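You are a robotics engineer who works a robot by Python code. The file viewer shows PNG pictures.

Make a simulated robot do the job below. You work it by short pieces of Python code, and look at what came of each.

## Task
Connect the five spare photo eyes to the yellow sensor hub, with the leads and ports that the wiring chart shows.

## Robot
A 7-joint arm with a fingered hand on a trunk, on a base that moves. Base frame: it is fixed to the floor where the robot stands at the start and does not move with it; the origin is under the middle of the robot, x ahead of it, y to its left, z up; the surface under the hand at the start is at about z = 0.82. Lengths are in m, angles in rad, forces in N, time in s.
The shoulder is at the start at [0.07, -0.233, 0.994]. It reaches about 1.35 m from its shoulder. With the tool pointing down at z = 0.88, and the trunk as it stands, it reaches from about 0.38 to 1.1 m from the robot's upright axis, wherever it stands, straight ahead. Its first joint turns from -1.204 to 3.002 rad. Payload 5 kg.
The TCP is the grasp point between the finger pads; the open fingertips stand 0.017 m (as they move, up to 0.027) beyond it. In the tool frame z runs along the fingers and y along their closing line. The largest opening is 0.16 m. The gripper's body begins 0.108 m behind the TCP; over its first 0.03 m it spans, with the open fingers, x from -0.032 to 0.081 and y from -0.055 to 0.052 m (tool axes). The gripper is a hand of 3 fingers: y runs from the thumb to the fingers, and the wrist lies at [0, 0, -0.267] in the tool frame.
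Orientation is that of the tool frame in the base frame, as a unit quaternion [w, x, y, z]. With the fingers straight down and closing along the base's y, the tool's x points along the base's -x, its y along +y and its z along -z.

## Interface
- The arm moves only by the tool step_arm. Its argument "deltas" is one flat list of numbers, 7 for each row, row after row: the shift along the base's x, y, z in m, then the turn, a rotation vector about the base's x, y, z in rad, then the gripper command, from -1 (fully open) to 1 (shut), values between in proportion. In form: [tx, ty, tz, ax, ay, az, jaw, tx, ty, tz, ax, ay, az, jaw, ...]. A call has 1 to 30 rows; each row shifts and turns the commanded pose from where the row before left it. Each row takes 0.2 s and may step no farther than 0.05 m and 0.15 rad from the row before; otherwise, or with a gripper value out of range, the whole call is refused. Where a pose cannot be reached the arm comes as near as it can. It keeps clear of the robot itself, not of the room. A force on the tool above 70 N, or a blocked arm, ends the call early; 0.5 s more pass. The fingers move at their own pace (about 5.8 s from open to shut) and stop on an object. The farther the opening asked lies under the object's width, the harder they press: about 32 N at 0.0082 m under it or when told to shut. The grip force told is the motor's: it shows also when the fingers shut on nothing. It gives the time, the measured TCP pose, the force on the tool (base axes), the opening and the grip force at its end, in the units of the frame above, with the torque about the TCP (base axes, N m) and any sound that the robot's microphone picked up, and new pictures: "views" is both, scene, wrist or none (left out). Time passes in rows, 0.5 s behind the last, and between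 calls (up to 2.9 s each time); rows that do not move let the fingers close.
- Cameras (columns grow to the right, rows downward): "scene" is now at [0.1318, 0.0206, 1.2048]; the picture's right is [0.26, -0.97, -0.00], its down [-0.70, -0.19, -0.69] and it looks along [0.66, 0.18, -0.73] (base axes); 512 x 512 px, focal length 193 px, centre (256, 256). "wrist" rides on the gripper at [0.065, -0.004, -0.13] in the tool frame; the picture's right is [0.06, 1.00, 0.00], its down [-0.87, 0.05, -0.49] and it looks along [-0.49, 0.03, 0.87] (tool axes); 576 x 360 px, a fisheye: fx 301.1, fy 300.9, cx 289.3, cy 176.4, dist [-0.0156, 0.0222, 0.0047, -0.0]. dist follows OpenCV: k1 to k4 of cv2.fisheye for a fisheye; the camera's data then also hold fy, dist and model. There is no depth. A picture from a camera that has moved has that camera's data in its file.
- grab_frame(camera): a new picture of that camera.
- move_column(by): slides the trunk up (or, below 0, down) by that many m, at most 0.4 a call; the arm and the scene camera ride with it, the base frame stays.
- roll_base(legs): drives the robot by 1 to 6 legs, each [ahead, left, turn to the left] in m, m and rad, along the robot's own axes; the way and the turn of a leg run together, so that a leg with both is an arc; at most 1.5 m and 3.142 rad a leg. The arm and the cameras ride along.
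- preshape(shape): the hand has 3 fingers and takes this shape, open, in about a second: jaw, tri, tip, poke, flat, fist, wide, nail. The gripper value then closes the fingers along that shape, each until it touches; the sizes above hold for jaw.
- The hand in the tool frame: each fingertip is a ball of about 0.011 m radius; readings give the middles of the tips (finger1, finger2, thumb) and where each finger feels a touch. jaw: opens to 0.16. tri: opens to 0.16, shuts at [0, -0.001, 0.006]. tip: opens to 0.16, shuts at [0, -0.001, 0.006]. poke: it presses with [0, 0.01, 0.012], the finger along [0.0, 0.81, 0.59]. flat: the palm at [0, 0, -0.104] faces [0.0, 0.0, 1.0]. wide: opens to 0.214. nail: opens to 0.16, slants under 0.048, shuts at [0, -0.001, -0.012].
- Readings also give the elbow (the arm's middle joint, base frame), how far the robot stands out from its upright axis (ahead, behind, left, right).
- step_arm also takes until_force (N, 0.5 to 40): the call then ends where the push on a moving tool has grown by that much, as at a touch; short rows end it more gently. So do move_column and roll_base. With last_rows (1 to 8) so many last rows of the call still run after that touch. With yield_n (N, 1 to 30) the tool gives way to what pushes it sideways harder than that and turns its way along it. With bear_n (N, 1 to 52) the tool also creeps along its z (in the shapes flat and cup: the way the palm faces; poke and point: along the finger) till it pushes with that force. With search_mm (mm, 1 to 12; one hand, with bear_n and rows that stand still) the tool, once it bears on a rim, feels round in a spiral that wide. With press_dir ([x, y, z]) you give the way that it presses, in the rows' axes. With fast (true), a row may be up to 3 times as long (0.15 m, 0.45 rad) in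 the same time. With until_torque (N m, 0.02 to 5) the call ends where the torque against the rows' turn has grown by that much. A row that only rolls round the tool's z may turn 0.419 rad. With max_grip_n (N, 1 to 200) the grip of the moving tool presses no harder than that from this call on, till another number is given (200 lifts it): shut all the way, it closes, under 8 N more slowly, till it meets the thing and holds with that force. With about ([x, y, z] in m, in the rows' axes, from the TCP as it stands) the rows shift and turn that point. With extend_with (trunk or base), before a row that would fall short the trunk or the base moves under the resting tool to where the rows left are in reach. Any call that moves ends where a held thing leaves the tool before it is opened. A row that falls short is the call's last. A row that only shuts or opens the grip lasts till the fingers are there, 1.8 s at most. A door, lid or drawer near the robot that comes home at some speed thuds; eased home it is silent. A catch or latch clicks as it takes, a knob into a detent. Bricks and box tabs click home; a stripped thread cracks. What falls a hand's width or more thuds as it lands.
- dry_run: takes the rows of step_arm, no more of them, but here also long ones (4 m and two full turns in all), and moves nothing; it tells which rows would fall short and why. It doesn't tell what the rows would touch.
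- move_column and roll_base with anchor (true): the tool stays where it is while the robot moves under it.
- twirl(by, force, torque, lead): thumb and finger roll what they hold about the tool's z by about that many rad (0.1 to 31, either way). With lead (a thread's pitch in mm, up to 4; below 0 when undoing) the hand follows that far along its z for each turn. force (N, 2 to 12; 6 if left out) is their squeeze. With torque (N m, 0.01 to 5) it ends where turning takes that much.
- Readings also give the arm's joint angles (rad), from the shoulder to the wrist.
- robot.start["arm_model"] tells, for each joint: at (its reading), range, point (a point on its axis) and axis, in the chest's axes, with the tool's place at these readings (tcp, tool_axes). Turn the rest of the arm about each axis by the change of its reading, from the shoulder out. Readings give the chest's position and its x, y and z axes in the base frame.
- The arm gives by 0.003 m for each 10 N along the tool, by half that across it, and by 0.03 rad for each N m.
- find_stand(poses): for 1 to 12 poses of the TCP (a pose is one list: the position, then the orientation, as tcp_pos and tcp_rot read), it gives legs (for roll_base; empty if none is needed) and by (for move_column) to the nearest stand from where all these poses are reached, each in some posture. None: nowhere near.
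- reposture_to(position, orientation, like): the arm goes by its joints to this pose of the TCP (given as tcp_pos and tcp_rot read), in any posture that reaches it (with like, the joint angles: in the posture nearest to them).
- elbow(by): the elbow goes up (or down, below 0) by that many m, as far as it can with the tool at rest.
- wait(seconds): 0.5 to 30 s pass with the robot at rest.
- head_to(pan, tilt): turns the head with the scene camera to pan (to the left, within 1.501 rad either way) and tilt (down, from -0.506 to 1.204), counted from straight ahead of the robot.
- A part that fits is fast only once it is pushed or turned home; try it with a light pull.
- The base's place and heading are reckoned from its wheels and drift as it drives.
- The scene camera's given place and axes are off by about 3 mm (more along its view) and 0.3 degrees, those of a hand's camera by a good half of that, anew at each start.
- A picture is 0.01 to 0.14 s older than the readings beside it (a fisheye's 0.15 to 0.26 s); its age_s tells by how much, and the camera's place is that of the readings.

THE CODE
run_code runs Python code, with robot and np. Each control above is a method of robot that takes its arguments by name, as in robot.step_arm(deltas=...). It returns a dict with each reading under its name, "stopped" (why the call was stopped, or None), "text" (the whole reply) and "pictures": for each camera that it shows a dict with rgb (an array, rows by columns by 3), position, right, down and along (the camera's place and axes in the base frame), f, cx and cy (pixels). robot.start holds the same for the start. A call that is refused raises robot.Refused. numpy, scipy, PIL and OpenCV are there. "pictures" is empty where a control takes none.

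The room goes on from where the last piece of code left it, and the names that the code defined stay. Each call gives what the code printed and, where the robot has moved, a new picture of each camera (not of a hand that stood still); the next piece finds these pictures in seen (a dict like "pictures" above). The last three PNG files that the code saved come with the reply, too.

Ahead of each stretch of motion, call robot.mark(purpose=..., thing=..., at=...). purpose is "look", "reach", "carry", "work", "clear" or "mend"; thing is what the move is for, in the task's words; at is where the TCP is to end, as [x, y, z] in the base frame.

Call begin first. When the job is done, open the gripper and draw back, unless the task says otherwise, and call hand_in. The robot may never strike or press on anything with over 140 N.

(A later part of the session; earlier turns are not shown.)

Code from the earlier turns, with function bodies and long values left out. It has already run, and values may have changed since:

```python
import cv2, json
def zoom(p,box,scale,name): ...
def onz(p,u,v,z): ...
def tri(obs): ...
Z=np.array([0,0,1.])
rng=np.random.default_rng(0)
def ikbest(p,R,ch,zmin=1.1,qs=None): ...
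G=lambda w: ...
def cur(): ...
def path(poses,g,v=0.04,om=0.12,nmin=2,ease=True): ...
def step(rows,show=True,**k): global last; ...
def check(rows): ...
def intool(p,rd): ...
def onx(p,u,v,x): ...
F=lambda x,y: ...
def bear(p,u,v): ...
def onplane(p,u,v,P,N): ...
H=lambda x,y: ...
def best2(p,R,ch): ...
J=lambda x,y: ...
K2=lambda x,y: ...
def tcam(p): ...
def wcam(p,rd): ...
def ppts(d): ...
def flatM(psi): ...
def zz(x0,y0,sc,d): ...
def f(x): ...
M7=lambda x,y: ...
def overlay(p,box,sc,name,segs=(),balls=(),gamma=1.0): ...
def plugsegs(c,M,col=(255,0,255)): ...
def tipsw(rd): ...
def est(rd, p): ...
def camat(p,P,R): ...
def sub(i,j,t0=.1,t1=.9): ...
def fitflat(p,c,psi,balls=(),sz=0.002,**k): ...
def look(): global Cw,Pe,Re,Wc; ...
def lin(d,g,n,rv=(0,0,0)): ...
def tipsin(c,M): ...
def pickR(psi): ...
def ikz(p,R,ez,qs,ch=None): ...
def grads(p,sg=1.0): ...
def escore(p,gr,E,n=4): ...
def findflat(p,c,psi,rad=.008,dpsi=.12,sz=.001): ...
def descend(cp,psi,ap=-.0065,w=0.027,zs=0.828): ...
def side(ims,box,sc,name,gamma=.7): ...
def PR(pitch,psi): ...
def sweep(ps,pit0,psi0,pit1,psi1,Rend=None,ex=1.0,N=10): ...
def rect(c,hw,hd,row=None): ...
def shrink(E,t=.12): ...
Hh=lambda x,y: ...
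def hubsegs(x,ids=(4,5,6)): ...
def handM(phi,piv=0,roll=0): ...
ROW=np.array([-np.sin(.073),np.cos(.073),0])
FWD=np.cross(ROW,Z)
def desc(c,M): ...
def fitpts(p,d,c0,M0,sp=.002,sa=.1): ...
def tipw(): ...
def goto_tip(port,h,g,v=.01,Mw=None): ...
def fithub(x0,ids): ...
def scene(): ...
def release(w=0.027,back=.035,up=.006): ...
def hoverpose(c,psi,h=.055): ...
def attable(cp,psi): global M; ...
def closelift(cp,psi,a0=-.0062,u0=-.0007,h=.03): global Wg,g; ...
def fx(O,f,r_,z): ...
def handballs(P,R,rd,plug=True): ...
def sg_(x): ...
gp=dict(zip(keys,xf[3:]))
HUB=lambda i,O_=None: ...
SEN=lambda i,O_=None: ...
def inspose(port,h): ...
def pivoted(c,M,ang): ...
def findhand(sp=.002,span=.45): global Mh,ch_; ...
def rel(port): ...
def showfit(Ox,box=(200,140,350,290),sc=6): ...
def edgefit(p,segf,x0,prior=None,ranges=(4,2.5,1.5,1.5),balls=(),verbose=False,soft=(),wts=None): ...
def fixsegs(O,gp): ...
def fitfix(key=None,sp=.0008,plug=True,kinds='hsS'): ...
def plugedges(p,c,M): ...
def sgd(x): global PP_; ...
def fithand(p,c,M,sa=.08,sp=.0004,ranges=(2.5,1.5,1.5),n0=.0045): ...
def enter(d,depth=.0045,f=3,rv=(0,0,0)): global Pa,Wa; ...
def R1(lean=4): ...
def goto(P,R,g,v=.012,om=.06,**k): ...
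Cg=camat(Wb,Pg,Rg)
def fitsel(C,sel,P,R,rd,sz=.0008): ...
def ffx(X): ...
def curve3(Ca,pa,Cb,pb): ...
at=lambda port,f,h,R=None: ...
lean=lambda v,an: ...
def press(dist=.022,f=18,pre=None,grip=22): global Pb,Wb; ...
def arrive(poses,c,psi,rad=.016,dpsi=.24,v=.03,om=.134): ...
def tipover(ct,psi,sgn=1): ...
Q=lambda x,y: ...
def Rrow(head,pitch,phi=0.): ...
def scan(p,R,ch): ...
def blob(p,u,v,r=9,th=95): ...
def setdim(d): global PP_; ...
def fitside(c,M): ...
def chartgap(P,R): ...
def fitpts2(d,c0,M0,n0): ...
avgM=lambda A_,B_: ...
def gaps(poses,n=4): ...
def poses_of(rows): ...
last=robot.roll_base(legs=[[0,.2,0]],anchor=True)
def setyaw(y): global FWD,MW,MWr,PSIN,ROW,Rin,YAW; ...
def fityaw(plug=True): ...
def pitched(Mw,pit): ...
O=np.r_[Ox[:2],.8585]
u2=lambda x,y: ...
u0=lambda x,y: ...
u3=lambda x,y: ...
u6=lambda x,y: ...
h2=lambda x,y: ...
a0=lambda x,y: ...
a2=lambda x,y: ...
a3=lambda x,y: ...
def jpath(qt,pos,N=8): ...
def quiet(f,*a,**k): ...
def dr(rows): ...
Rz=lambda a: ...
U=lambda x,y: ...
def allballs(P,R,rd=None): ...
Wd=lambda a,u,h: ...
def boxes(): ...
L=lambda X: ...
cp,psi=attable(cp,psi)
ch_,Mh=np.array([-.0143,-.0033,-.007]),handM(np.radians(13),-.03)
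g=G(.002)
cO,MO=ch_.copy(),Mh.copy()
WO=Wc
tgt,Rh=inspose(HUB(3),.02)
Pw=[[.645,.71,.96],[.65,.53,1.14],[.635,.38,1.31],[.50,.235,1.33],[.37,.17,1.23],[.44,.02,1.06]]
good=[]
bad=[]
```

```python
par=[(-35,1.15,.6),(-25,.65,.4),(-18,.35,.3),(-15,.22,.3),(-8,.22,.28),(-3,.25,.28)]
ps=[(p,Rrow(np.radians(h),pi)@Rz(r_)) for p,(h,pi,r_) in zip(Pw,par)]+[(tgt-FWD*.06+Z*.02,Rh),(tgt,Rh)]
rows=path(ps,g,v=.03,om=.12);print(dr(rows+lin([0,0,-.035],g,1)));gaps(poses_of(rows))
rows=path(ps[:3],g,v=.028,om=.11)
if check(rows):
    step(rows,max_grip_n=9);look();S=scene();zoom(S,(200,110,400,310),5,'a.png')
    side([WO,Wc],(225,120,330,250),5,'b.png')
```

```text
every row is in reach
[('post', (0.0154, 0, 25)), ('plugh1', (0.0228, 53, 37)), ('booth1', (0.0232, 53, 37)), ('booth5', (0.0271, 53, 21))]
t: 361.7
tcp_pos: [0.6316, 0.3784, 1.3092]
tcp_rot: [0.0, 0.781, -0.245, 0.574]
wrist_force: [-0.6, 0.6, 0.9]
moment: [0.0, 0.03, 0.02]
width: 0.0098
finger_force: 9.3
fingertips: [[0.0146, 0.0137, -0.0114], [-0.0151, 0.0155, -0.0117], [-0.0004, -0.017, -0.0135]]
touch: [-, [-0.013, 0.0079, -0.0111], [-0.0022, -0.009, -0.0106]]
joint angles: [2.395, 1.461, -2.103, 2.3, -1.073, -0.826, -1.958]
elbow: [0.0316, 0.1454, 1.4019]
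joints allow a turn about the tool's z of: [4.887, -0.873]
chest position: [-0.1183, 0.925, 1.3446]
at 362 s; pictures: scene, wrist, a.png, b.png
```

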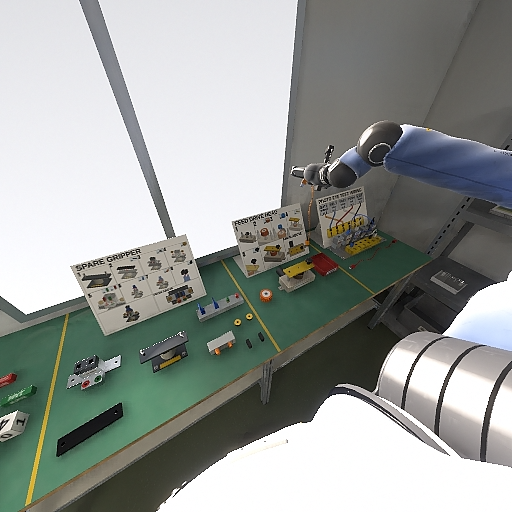

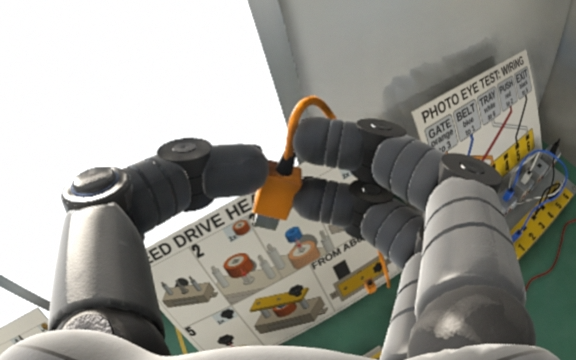

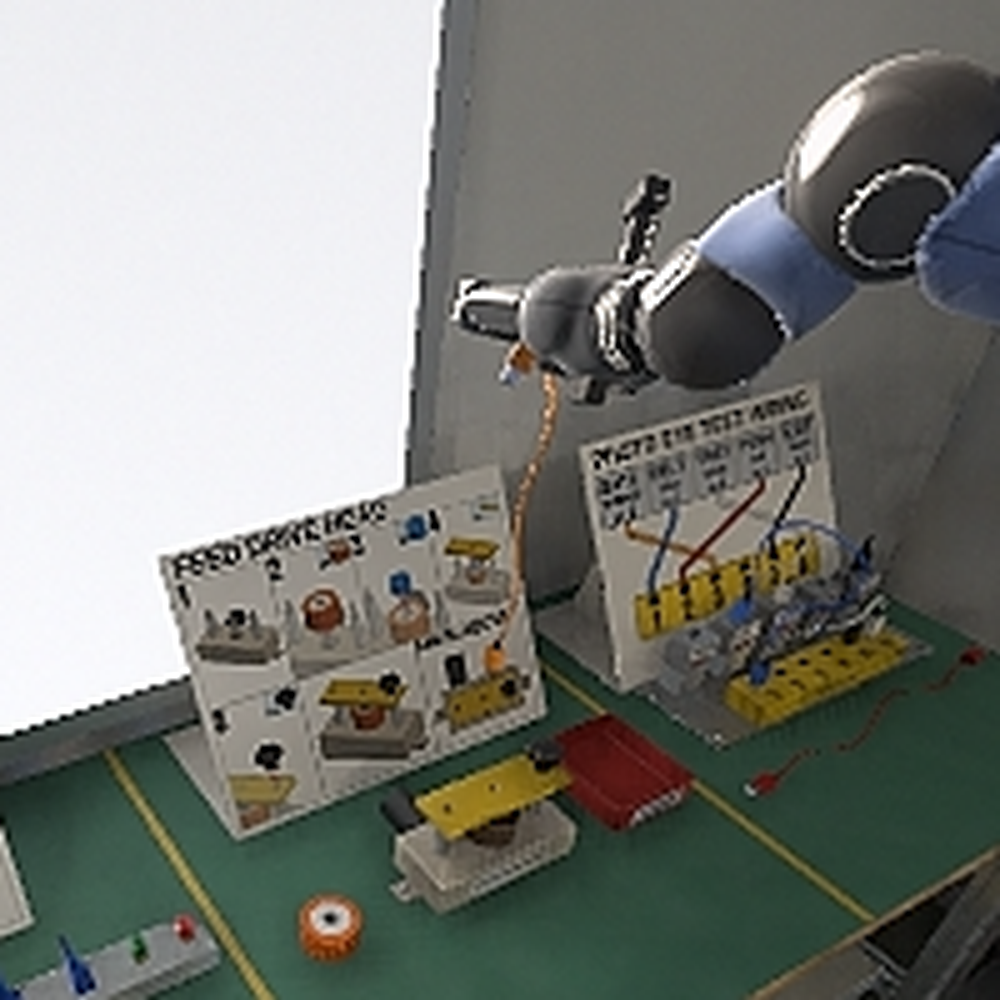

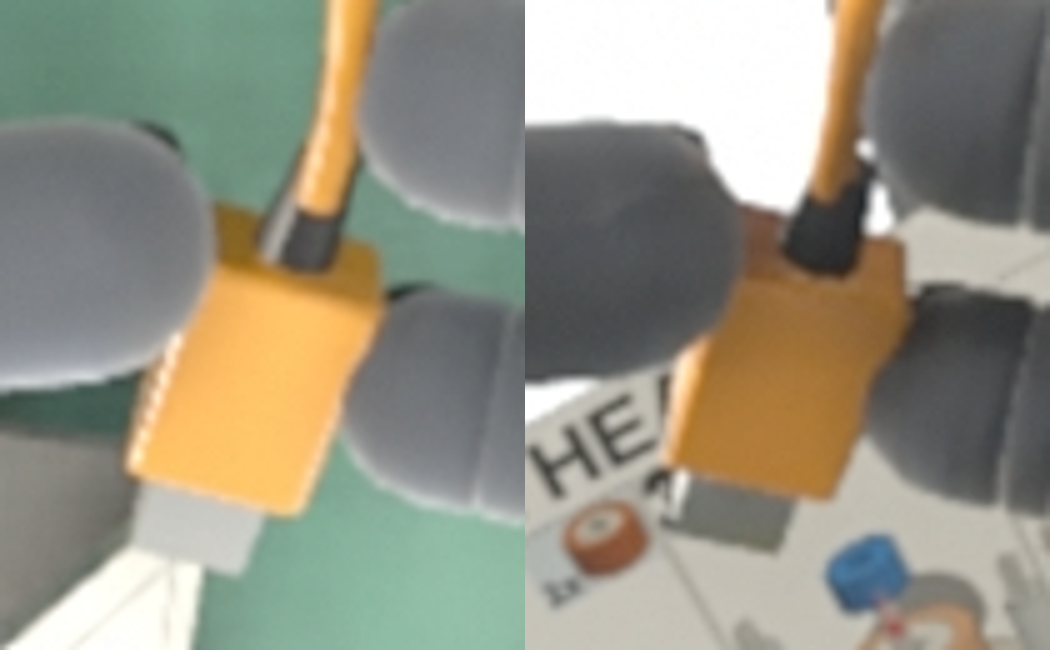

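```python
Ch,Sh=Cw,S
X,e=tri([(S,200+495/5-.5,110+658/5-.5),(Cw,371,289)]);print(X,e,X-Pe)
zoom(Wc,(440,110,576,300),6,'a.png');zoom(S,(320,200,400,270),12,'b.png')
good=[];bad=[]
for k in range(60):
    U_=rng.uniform
    yt=U_(.2,.31)
    Pw2=[[.50,.27,1.33],[.39,yt,1.22],[.385,.04,1.05],[.40,-.13,.94]]
    par=np.array([[U_(-20,5),U_(.0,.4),U_(0,.5)],[U_(-15,15),U_(0,.5),U_(0,.6)],[U_(-15,10),U_(0,.4),U_(-.2,.5)],[U_(-15,5),U_(.05,.3),U_(-.25,.3)]])
    ps=[(p,Rrow(np.radians(h),pi)@Rz(r_)) for p,(h,pi,r_) in zip(Pw2,par)]+[(tgt-FWD*.06+Z*.02,Rh),(tgt,Rh)]
    rows=path(ps,g,v=.03,om=.12);o=dr(rows+lin([0,0,-.035],g,1))
    (good if o.startswith('every') else bad).append((len(rows),round(yt,2),np.round(par,2),ps,o))
print(len(good))
for x in sorted(good,key=lambda x:-x[1])[:8]:print(x[0],x[1],x[2].ravel())
for x in bad[:12]:print(x[0],x[1],x[4][17:120])
```

```text
[0.6599 0.323  0.9595] [0.0095, 0.0095] [ 0.0265 -0.0555 -0.3507]
50
43 0.31 [ 1.35  0.35  0.11 10.    0.49  0.31  5.72  0.01 -0.13 -8.26  0.07 -0.19]
43 0.3 [-18.29   0.37   0.38   0.16   0.31   0.4  -12.45   0.06   0.23   3.66   0.08   0.12]
43 0.3 [-18.93   0.14   0.04  -1.61   0.23   0.36  -0.51   0.11   0.32  -9.3    0.17   0.19]
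43 0.3 [-7.21  0.14  0.48  7.06  0.15  0.5   3.44  0.38  0.3   3.96  0.22 -0.08]
42 0.3 [-0.4   0.12  0.14 -0.12  0.39  0.53 -1.84  0.3  -0.07 -9.19  0.21 -0.02]
43 0.3 [ 4.57  0.23  0.19 -9.16  0.39  0.46 -7.25  0.01  0.01 -4.18  0.16 -0.04]
42 0.3 [ -0.62   0.21   0.26  13.13   0.17   0.33   9.38   0.33  -0.02 -12.75   0.07   0.13]
42 0.3 [-19.1    0.25   0.13  -2.23   0.02   0.56  -9.61   0.04   0.34   0.19   0.13  -0.07]
43 0.31  row 12, 13 (row 12: joint 5, 7 at its end (1 is at the shoulder); short by 0.01 m and 0.035 rad; anoth
42 0.29  row 7, 8, 9, 10 (row 7: joint 4, 7 at its end (1 is at the shoulder); short by 0.04 m and 0.087 rad; a
42 0.29  row 6, 7, 8, 9, 10, 11, 12, 13, 14, 15, 16, 17, 18, 19, 20, 21, 22 (row 6: joint 4, 7 at its end (1 is
41 0.23  row 11, 12 (row 11: joint 5, 7 at its end (1 is at the shoulder); short by 0.019 m and 0.052 rad; anot
43 0.3  row 7, 8, 9, 10 (row 7: joint 4, 7 at its end (1 is at the shoulder); short by 0.034 m and 0.052 rad; 
42 0.29  row 9, 10, 11 (row 9: joint 5, 7 at its end (1 is at the shoulder); short by 0.034 m and 0.035 rad; an
43 0.3  row 7 (row 7: joint 4 at its end (1 is at the shoulder); short by 0.021 m and 0.052 rad; another postu
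42 0.29  row 10, 11, 12, 13 (row 10: joint 5, 7 at its end (1 is at the shoulder); short by 0.03 m and 0.07 rad
42 0.28  row 7, 8, 9, 10, 11, 12, 13, 14, 15, 16, 17, 18, 19, 20, 21, 22 (row 7: joint 4, 7 at its end (1 is at
41 0.24  row 7, 8, 9, 10, 11, 12 (row 7: joint 7 at its end (1 is at the shoulder); short by 0.02 m and 0.052 r
at 372 s; pictures: scene, wrist, a.png, b.png
```

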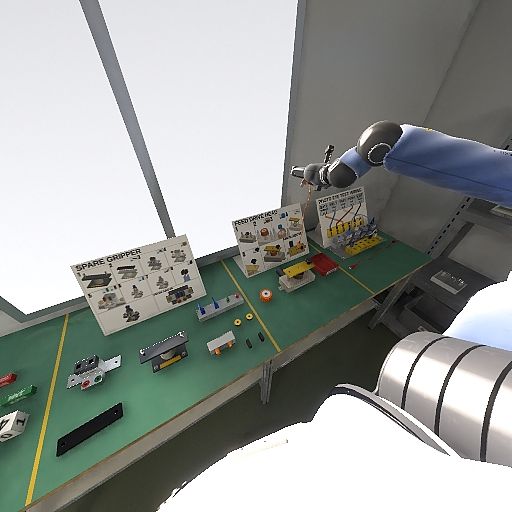

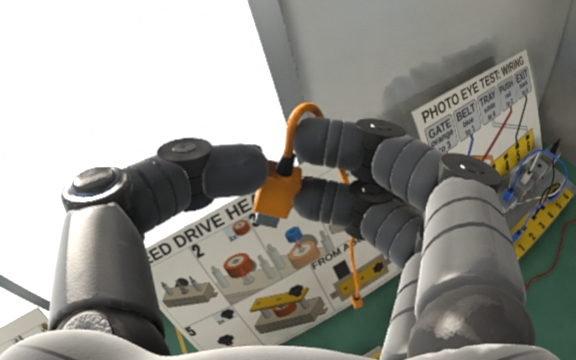

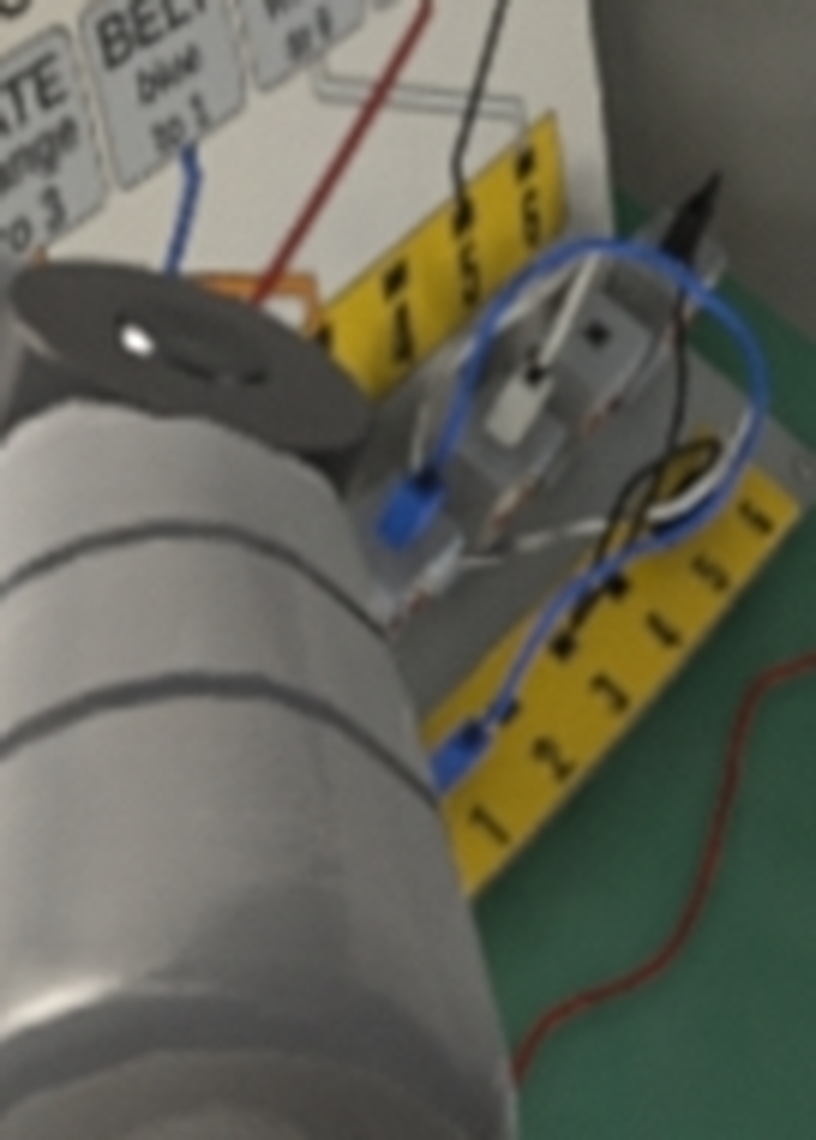

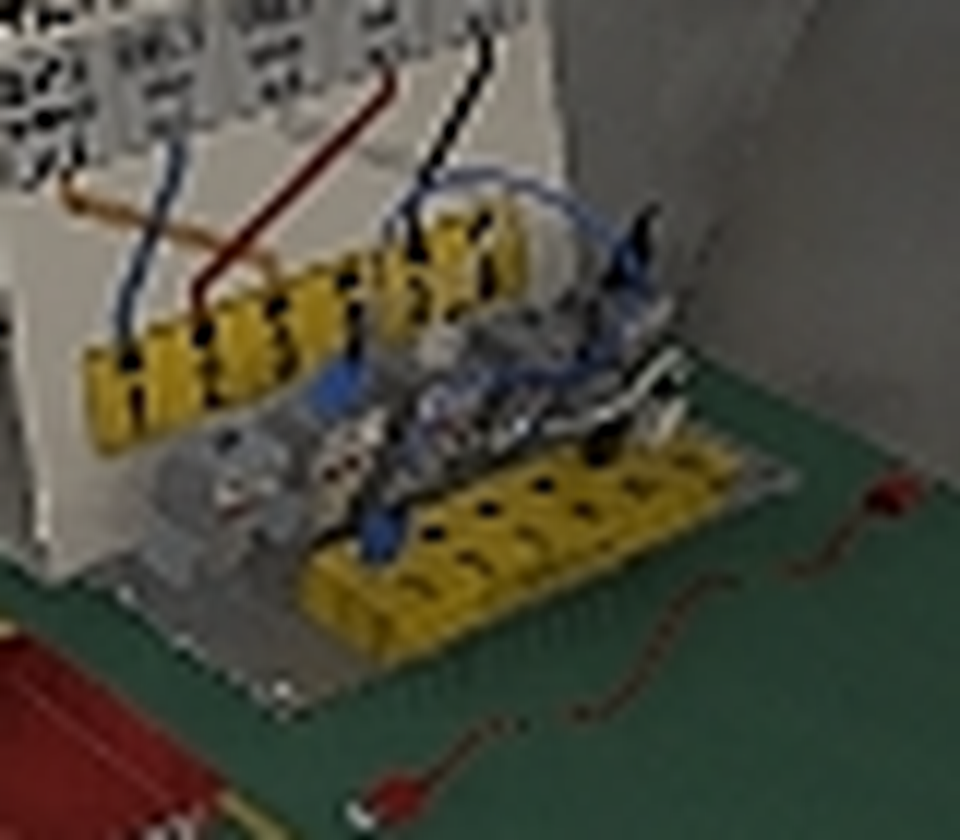

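```python
look();S=scene()
im=S['rgb'][225:260,285:315].astype(int);sc=cv2.blur((im[...,0]-im[...,2]).astype(np.float32),(3,3));v,u=np.unravel_index(sc[:22].argmax(),sc[:22].shape);print(u+285,v+225)
X,e=tri([(S,u+285,v+225),(Cw,357,302)]);print(X,e,X-Pe)
Pw2=[[.51,.275,1.335],[.375,.30,1.21],[.375,.04,1.04],[.40,-.13,.935]]
par=[(-6,.22,.25),(4,.25,.3),(0,.18,.08),(-2,.14,-.02)]
ps=[(p,Rrow(np.radians(h),pi)@Rz(r_)) for p,(h,pi,r_) in zip(Pw2,par)]
print(dr(path(ps+[(tgt-FWD*.06+Z*.02,Rh),(tgt,Rh)],g,v=.03,om=.12)+lin([0,0,-.035],g,1)))
rows=path(ps,g,v=.024,om=.11)
if check(rows):
    step(rows);look();S=scene();zoom(S,(270,190,430,350),6,'a.png')
    side([WO,Wc],(225,120,330,250),5,'b.png')
```

```text
299 245
[0.6455 0.3425 0.9532] [0.002, 0.002] [ 0.0122 -0.0359 -0.3569]
every row is in reach
t: 385.7
tcp_pos: [0.4026, -0.1295, 0.9345]
tcp_rot: [0.02, 0.753, -0.005, 0.658]
wrist_force: [0.1, -0.4, 0.2]
moment: [-0.02, -0.02, 0.04]
width: 0.0097
finger_force: 9.5
fingertips: [[0.0141, 0.0125, -0.0116], [-0.0151, 0.0155, -0.0117], [-0.0004, -0.017, -0.0135]]
touch: [-, [-0.0131, 0.0075, -0.0109], [-0.0017, -0.0092, -0.0128]]
joint angles: [0.443, 1.613, -1.759, 1.115, 1.206, 0.147, -2.709]
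elbow: [-0.0438, 0.138, 1.3324]
joints allow a turn about the tool's z of: [5.585, -0.175]
chest position: [-0.1199, 0.9227, 1.3451]
at 386 s; pictures: scene, wrist, a.png, b.png
```

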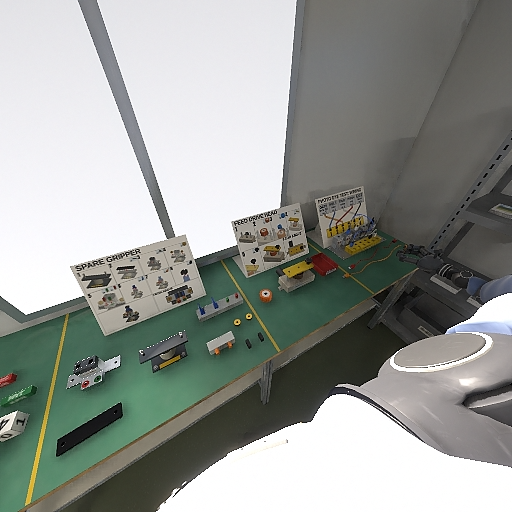

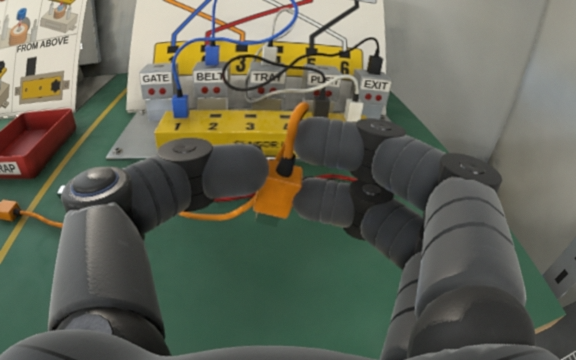

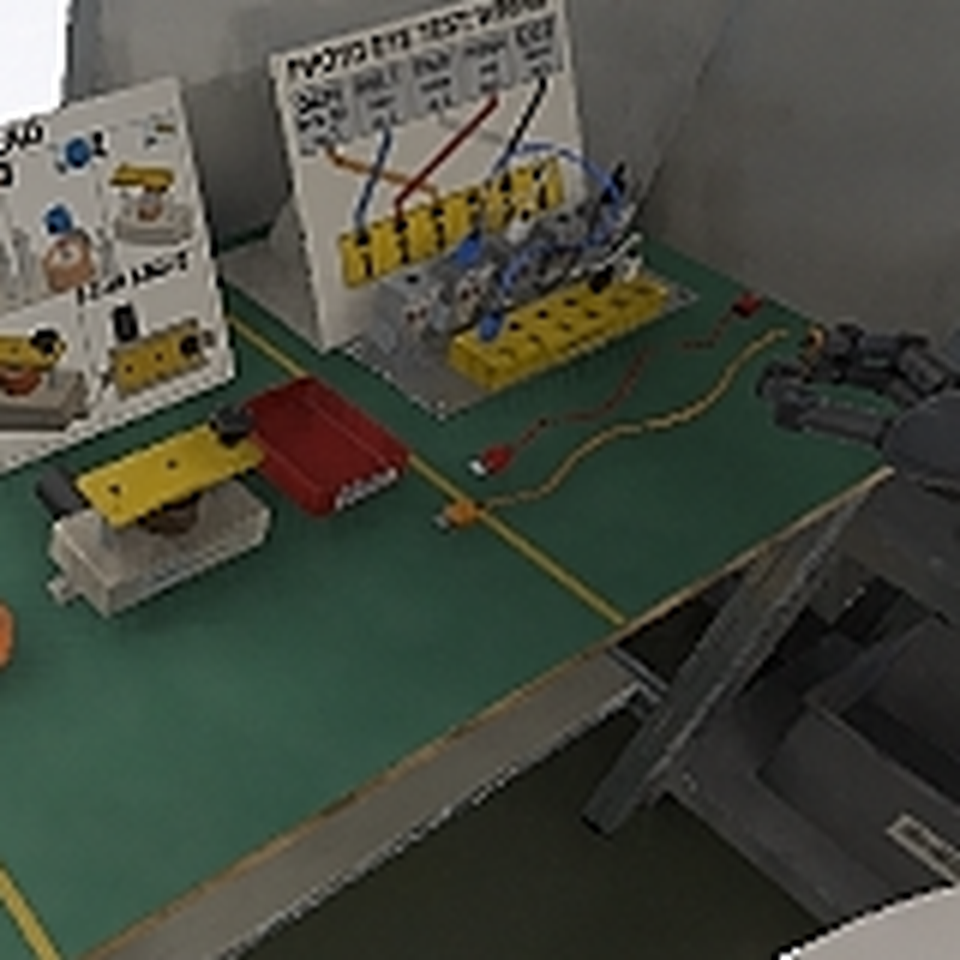

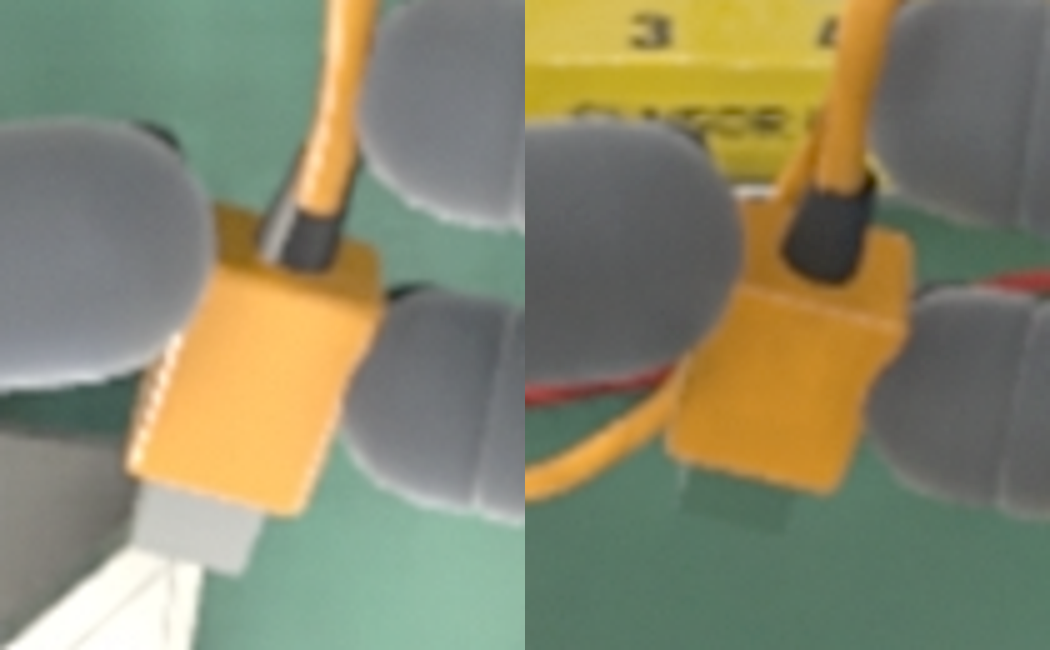

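```python
Cf=Cw
overlay(Cw,(130,0,410,160),5,'a.png',[(e[0],e[1],(255,0,0)) for k,e in fixsegs(O,gp)],gamma=.8)
zoom(Wc,(0,170,80,240),10,'b.png')
zoom(np.uint8((Wc['rgb']/255.)**.7*255),(235,135,325,245),7,'c.png')
```

```text
at 386 s; pictures: a.png, b.png, c.png
```

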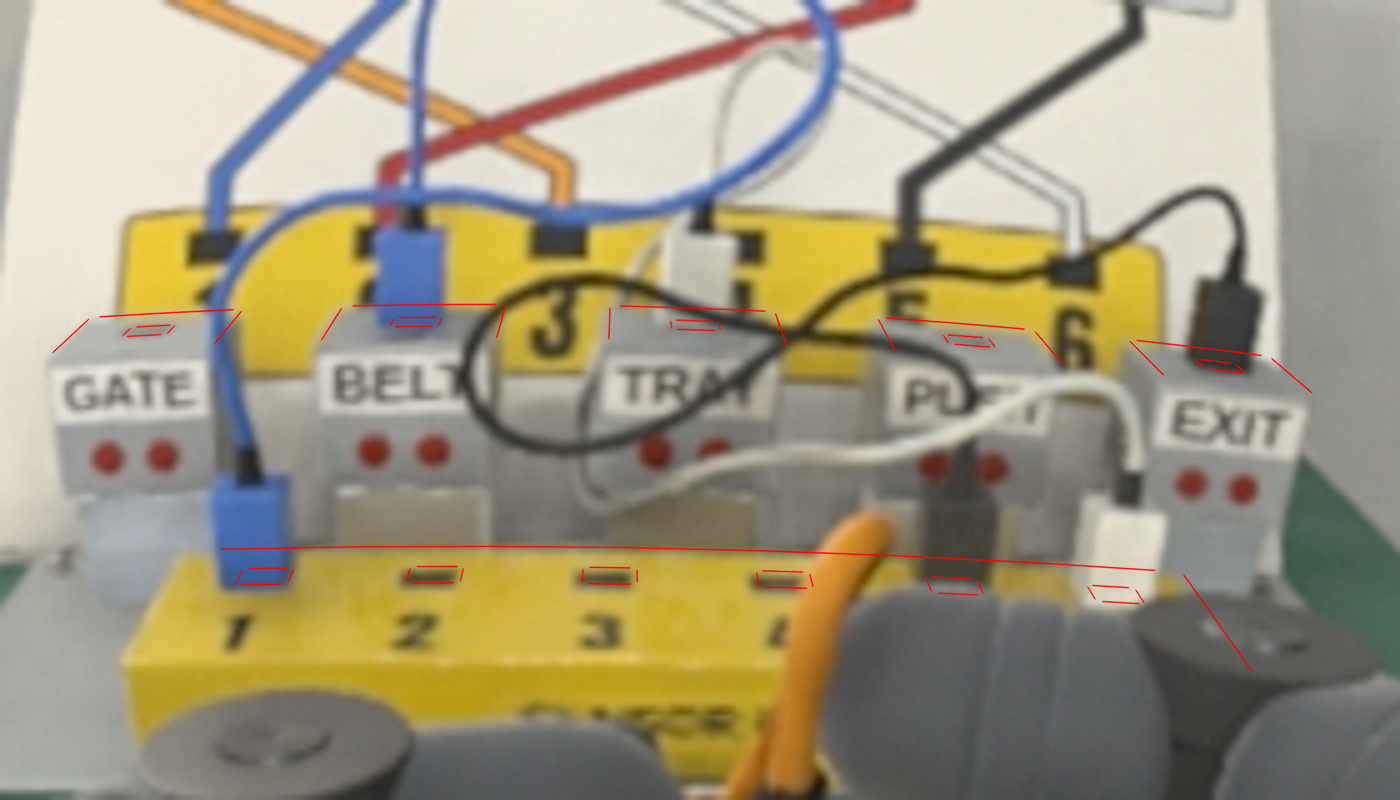

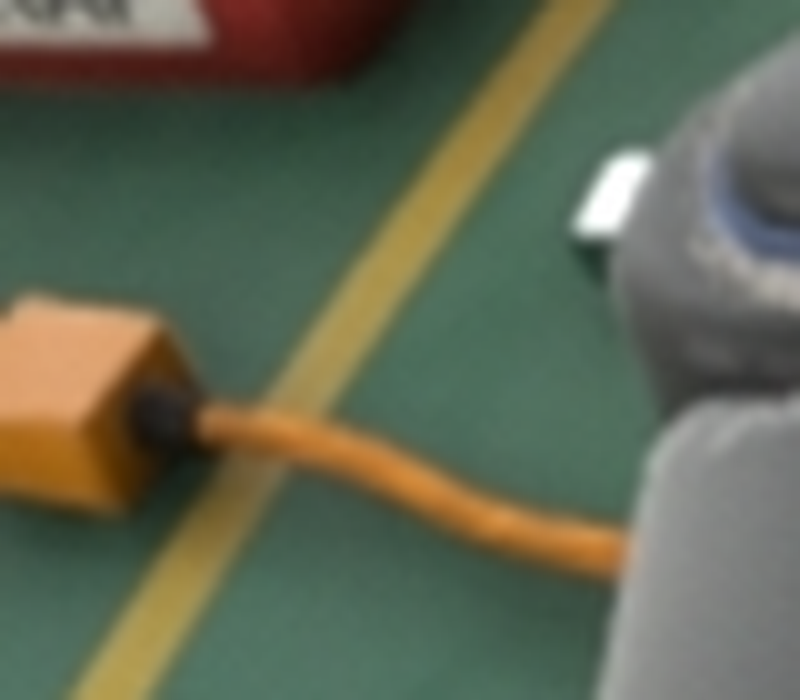

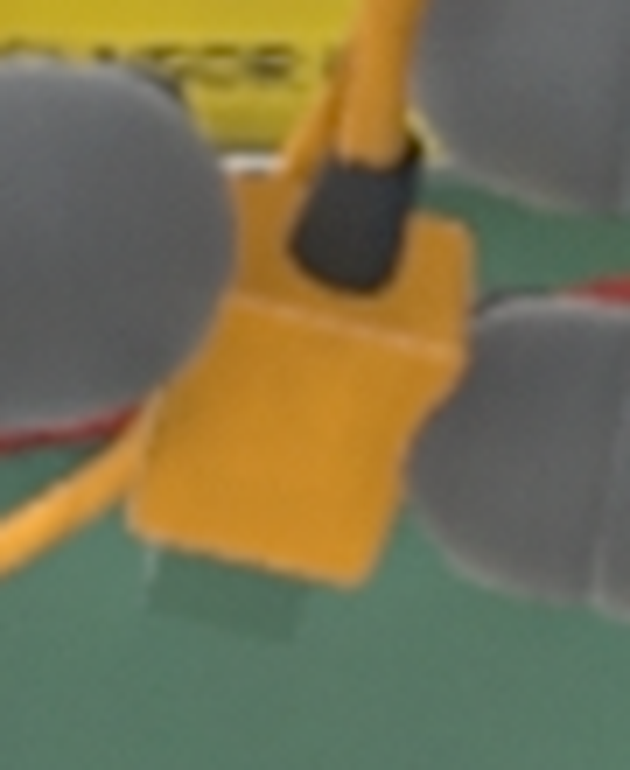

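```python
ch_,Mh=fitpts2(zz(235,135,7,dict(Frt=(124,533),Flt=(366,591),Blt=(467,357),Blb=(472,226),Trt=(141,611),Tlt=(292,647))),cO,MO,.0045);desc(ch_,Mh)
ch_,Mh=fithand(Wc,ch_,Mh,sp=.0004,sa=.06,ranges=(1.5,1.2));desc(ch_,Mh)
pa=[(270+x/6-.5,190+y/6-.5) for x,y in[(785,332),(752,349),(735,372),(718,394),(675,419),(640,427),(600,440),(570,463),(545,486),(510,500),(480,508)]]
pb=[(306,106),(290,135),(276,160),(255,197),(235,213),(210,217),(185,215),(120,225),(55,225),(35,217),(20,211)]
cv_=curve3(S,pa,Cw,pb);print(cv_-np.r_[ffx(tipw()),0])
print(onz(S,270+461/6-.5,190+514/6-.5,.83))
pa=[(130+x/5-.5,y/5-.5) for x,y in[(900,342),(750,322),(590,278),(500,305),(465,375),(500,435),(570,450),(680,415),(850,292),(1000,276),(1130,232)]]
pb=[(x/2-.5,y/2-.5) for x,y in[(285,322),(275,270),(245,215),(205,176),(180,175),(170,200),(190,250),(230,295),(265,320)]]
print(curve3(Cw,pa,Cg,pb))
```

```text
res [ 0.   0.3 -0.1  0.  -0.1 -0.3  0.2  0.3 -0.1 -0.1  0.1 -0.2]
c [-0.0136 -0.0029 -0.0065] tip [-0.0372 -0.0081 -0.0007] yaw 12.2 pivot 13.3 roll 0.3
  tips in plug [-0.0307 -0.0093 -0.0021 -0.0035 -0.0184  0.0044 -0.0113  0.0165  0.0046] touch [array([-0.0036, -0.0101,  0.0036]), array([-0.0115,  0.0086,  0.0038])]
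n 21 rms 0.36
c [-0.0133 -0.0031 -0.0065] tip [-0.0369 -0.0088 -0.0011] yaw 13.7 pivot 12.6 roll -1.0
  tips in plug [-0.0307 -0.0086 -0.0015 -0.0037 -0.0184  0.0048 -0.0105  0.0167  0.0045] touch [array([-0.0036, -0.0101,  0.0039]), array([-0.0109,  0.0088,  0.0038])]
[[ 0.017  -0.0163  0.0543  0.    ]
 [ 0.031  -0.0113  0.0281  0.0001]
 [ 0.0308 -0.0023  0.006   0.0002]
 [ 0.0301  0.009  -0.0147  0.0001]
 [ 0.0392  0.0432 -0.0368  0.    ]
 [ 0.0569  0.0578 -0.0536  0.    ]
 [ 0.0745  0.0793 -0.074   0.    ]
 [ 0.0723  0.1212 -0.0818  0.0002]
 [ 0.0605  0.1748 -0.0752  0.0001]
 [ 0.0708  0.2028 -0.0879  0.    ]
 [ 0.0702  0.2496 -0.0737  0.    ]]
[0.4455 0.159  0.83  ]
[[-0.0175  0.0372  0.0599  0.0146]
 [-0.0105  0.0564  0.0669  0.0006]
 [-0.0127  0.0904  0.0765  0.    ]
 [-0.0289  0.1041  0.0754  0.0039]
 [-0.0372  0.1061  0.0637  0.0082]
 [-0.0442  0.1013  0.053   0.0055]
 [-0.0388  0.093   0.0469  0.    ]
 [-0.0215  0.0702  0.0489  0.0001]
 [-0.0117  0.0456  0.0702  0.0118]
 [-0.0235  0.0302  0.0721  0.0271]
 [-0.0291  0.0186  0.0787  0.0412]]
at 386 s; pictures: none, as the robot has not moved
```

```python
tgt,Rh=inspose(HUB(3),.017);print(tgt)
P0,R0=cur();dP=P0-Pe
rows=path([(tgt+dP-FWD*.09+ROW*.005+Z*.004,Rh),(tgt+dP-FWD*.008,Rh)],g,v=.016,om=.08);gaps(poses_of(rows)+[(tgt-Z*.029,Rh)],6)
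if check(rows+lin([0.008,0,-.032],g,1)):
    step(rows);look()
    Ox=fitfix(('h',3),sp=.002);d=rel(HUB(3,Ox));showfit(Ox,(170,70,390,310),4)
```

```text
[ 0.6165 -0.098   0.9123]
[('hub', (0.0055, 15, 39)), ('plugh5', (0.0166, 15, 22)), ('plugh1', (0.0166, 15, 37)), ('booth5', (0.022, 15, 22)), ('booth1', (0.0227, 15, 37)), ('sen2', (0.0386, 15, 0))]
t: 390.3
tcp_pos: [0.6078, -0.0994, 0.9136]
tcp_rot: [0.057, 0.772, 0.115, 0.623]
wrist_force: [-0.3, -0.2, -0.8]
moment: [0.03, -0.02, -0.04]
width: 0.0097
finger_force: 9.3
fingertips: [[0.0141, 0.0125, -0.0116], [-0.0151, 0.0155, -0.0117], [-0.0004, -0.017, -0.0135]]
touch: [-, [-0.0136, 0.0071, -0.0118], [-0.0029, -0.009, -0.0134]]
joint angles: [0.899, 1.447, -1.827, 0.972, 0.775, 0.382, -3.047]
elbow: [0.0326, 0.1469, 1.2723]
joints allow a turn about the tool's z of: [6.283, 0.0]
chest position: [-0.1179, 0.9226, 1.3445]
n 64 rms 0.49
O [ 0.6124 -0.182   0.8595]
tip-port fwd,row,up [-0.0076 -0.0009  0.0182] tilt fwd,row [-0.1 -0. ]
at 390 s; pictures: scene, wrist, a.png
```

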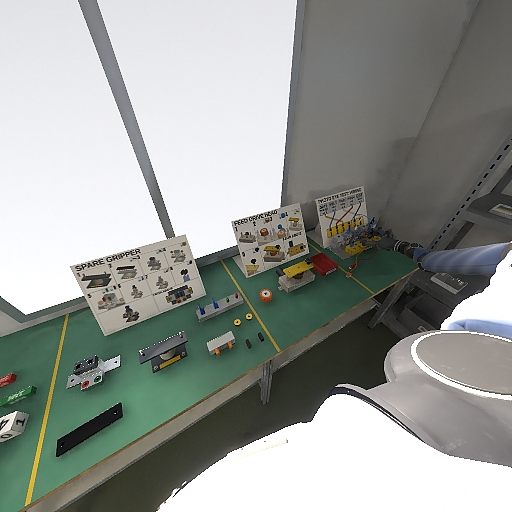

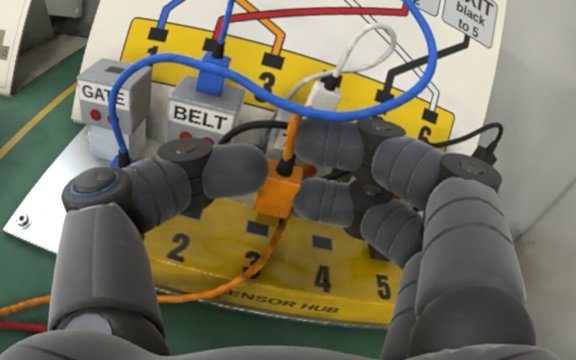

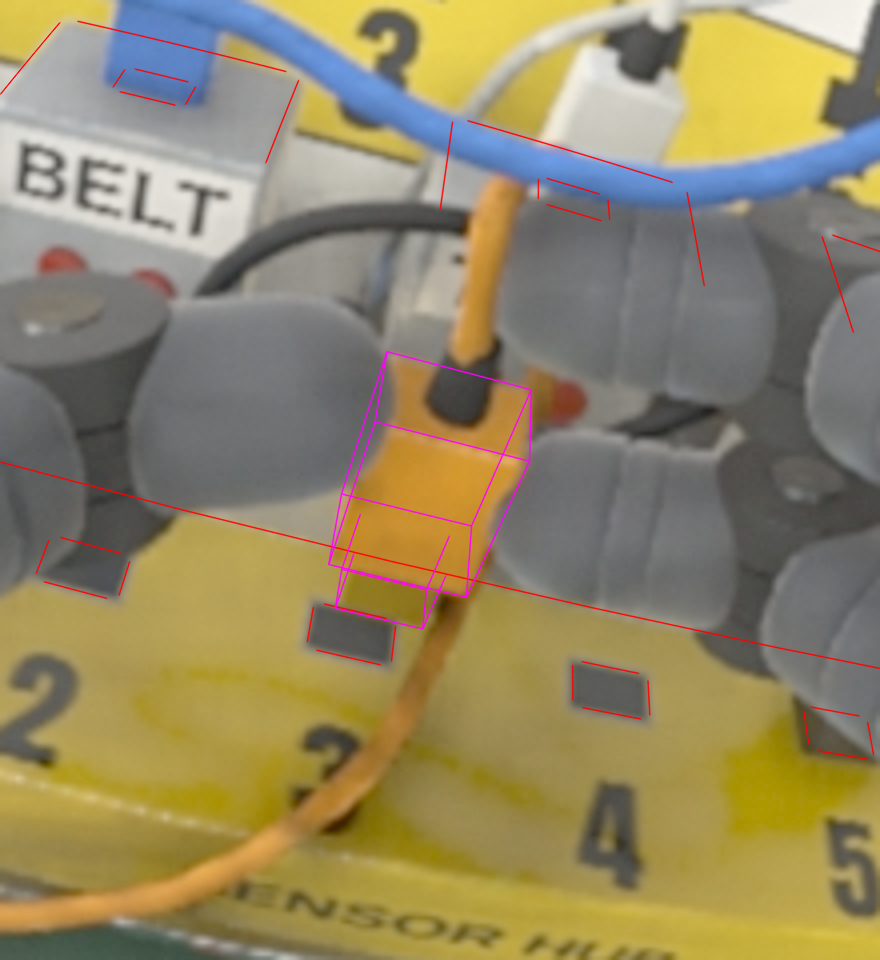

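```python
O=np.r_[Ox[:2],.859]
t0_,Rh=inspose(HUB(3),.005);P0,R0=cur();dP=P0-Pe;Rc_=Rh@Re.T@R0
rows=path([(t0_+dP-FWD*.003-ROW*.008+Z*.004,Rc_),(t0_+dP-FWD*.001-ROW*.014,Rc_),(t0_+dP,Rc_)],g,v=.005,om=.06);gaps(poses_of(rows))
if check(rows+lin([0,0,-.022],g,1)):
    step(rows,show=False);look();print(last['stopped'],last['wrist_force'])
    ch_,Mh=fithand(Wc,ch_,Mh,sp=.0004,sa=.06,ranges=(2,1.5,1.2));desc(ch_,Mh)
    Ox=fitfix(('h',3));d=rel(HUB(3,Ox));showfit(Ox,(200,130,360,300),5)
    zoom(np.uint8((Wc['rgb']/255.)**.7*255),(235,135,325,275),7,'b.png')
```

```text
[('plugh5', (0.011, 4, 20)), ('booth5', (0.0111, 4, 21)), ('plugh1', (0.0183, 8, 37)), ('hub', (0.0216, 8, 39))]
None [0.7, 0.0, 0.5]
n 24 rms 0.31
c [-0.0136 -0.0031 -0.0063] tip [-0.0372 -0.0086 -0.0006] yaw 13.2 pivot 13.2 roll 0.0
  tips in plug [-0.0309 -0.0088 -0.0018 -0.0039 -0.0184  0.0046 -0.011   0.0166  0.0048] touch [array([-0.0034, -0.0098,  0.0043]), array([-0.0112,  0.008 ,  0.0041])]
n 73 rms 0.45
O [ 0.6124 -0.1809  0.8591]
tip-port fwd,row,up [ 0.0007 -0.0011  0.0043] tilt fwd,row [ 0.5 -0.5]
at 393 s; pictures: scene, wrist, a.png, b.png
```

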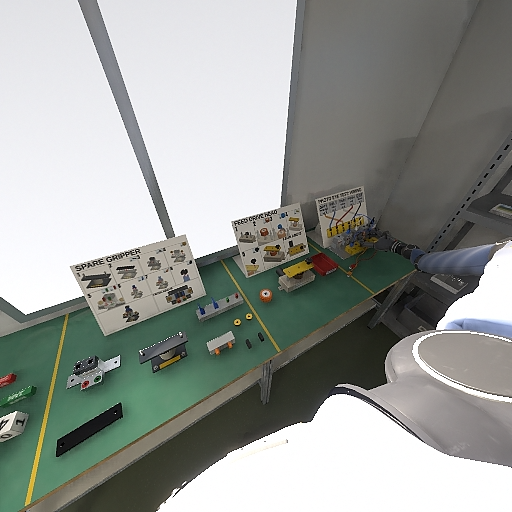

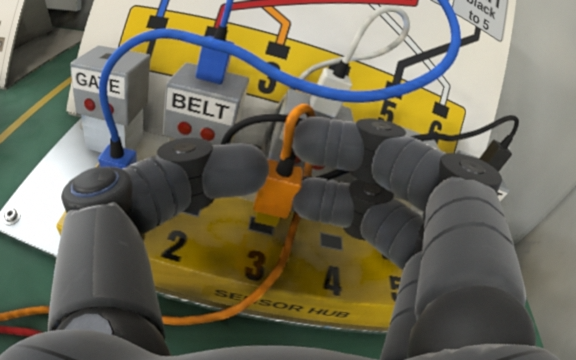

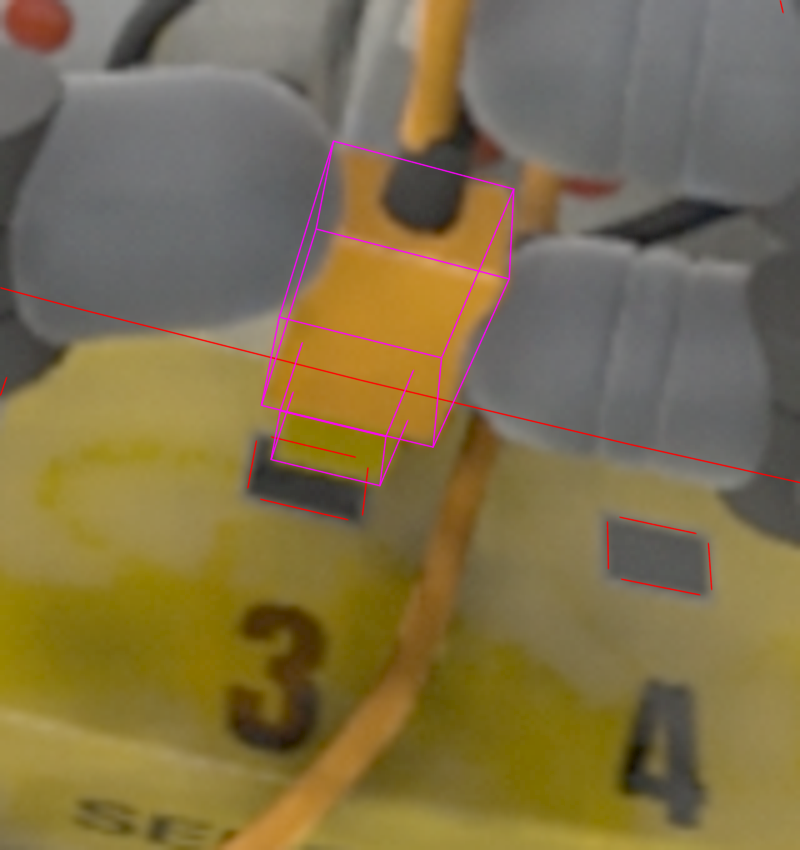

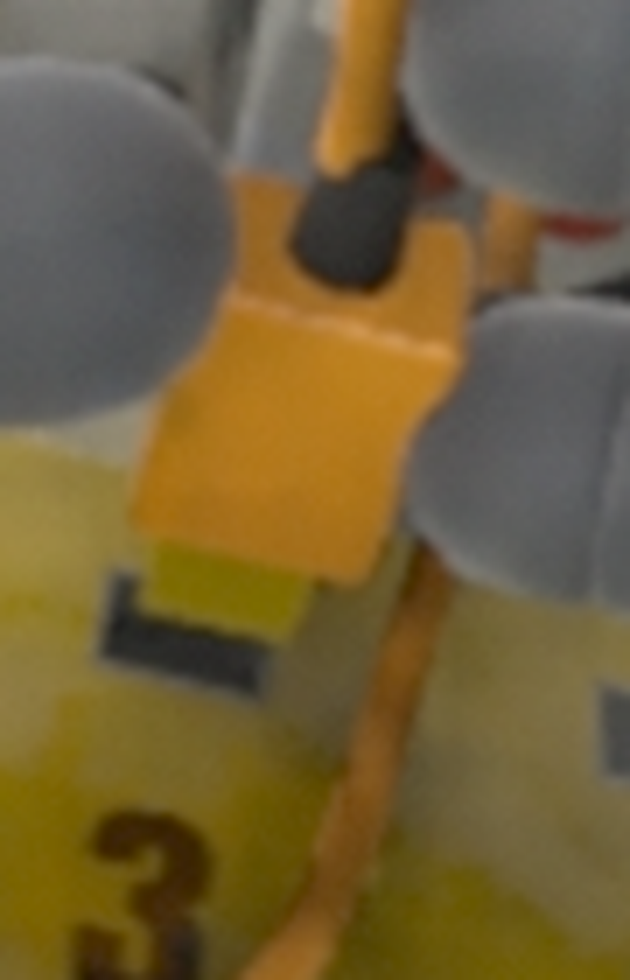

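```python
robot.mark(purpose='work',thing='orange plug into hub port 3',at=[float(Pe[0]),float(Pe[1]),.882])
enter(d,depth=.005)
```

```text
stopped in row 11: the force on the tool changed by as much as was asked; the commanded pose now lies on the row's line, as far along as the tool got [0.8, 0.2, 1.7] 0.0097 moved [-0.0021  0.0008 -0.0084] [ 0.6134 -0.0963  0.8921]
at 396 s; pictures: scene, wrist, b.png
```

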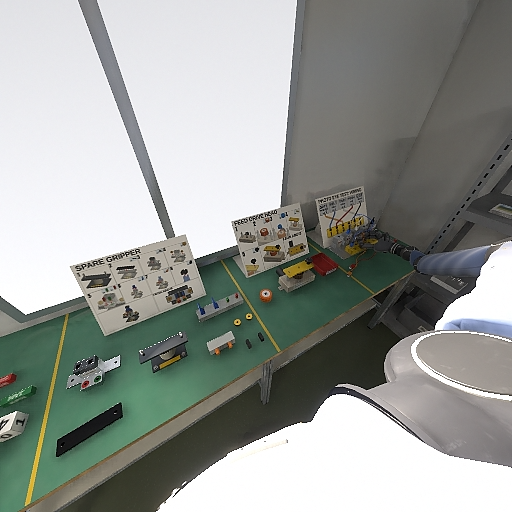

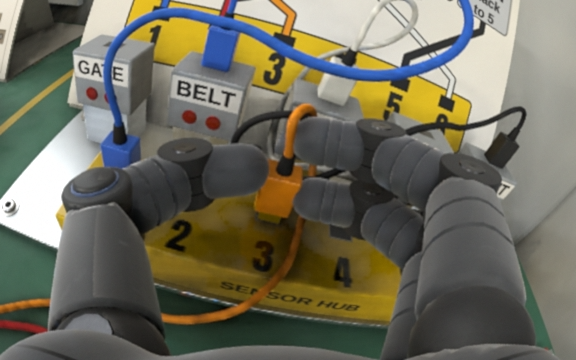

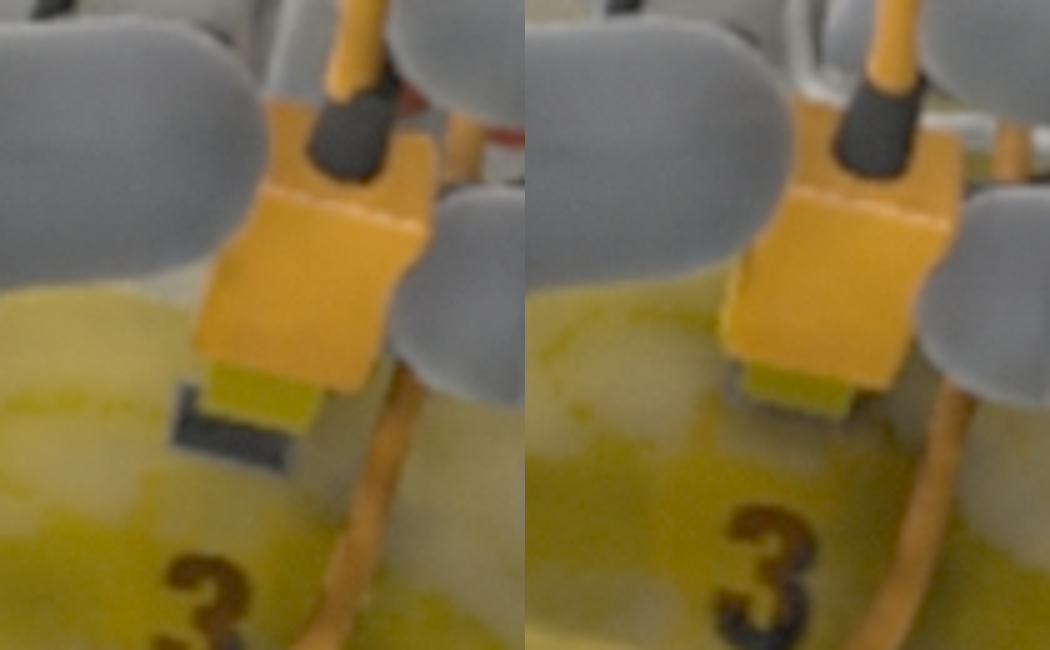

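```python
ok=press(dist=.021,f=18,pre=ROW*.0005,grip=22);print(ok)
```

```text
heard snap stopped in row 18: the force on the tool changed by as much as was asked; the commanded pose now lies on the row's line, as far along as the tool got [0.0, 0.1, 5.3] 0.0069 22.1 moved [ 0.0017  0.0002 -0.0101] [ 0.6151 -0.0961  0.8821] [[0.0076, 0.0061, -0.012], [-0.0121, 0.0078, -0.0087], [-0.0036, -0.0083, -0.0092]]
pull: stopped in row 5: the force on the tool changed by as much as was asked; the commanded pose now lies on the row's line, as far along as the tool got None [-0.0002 -0.0002  0.001 ] [1.9, 0.0, -0.8]
True
at 401 s; pictures: scene, wrist, b.png
```

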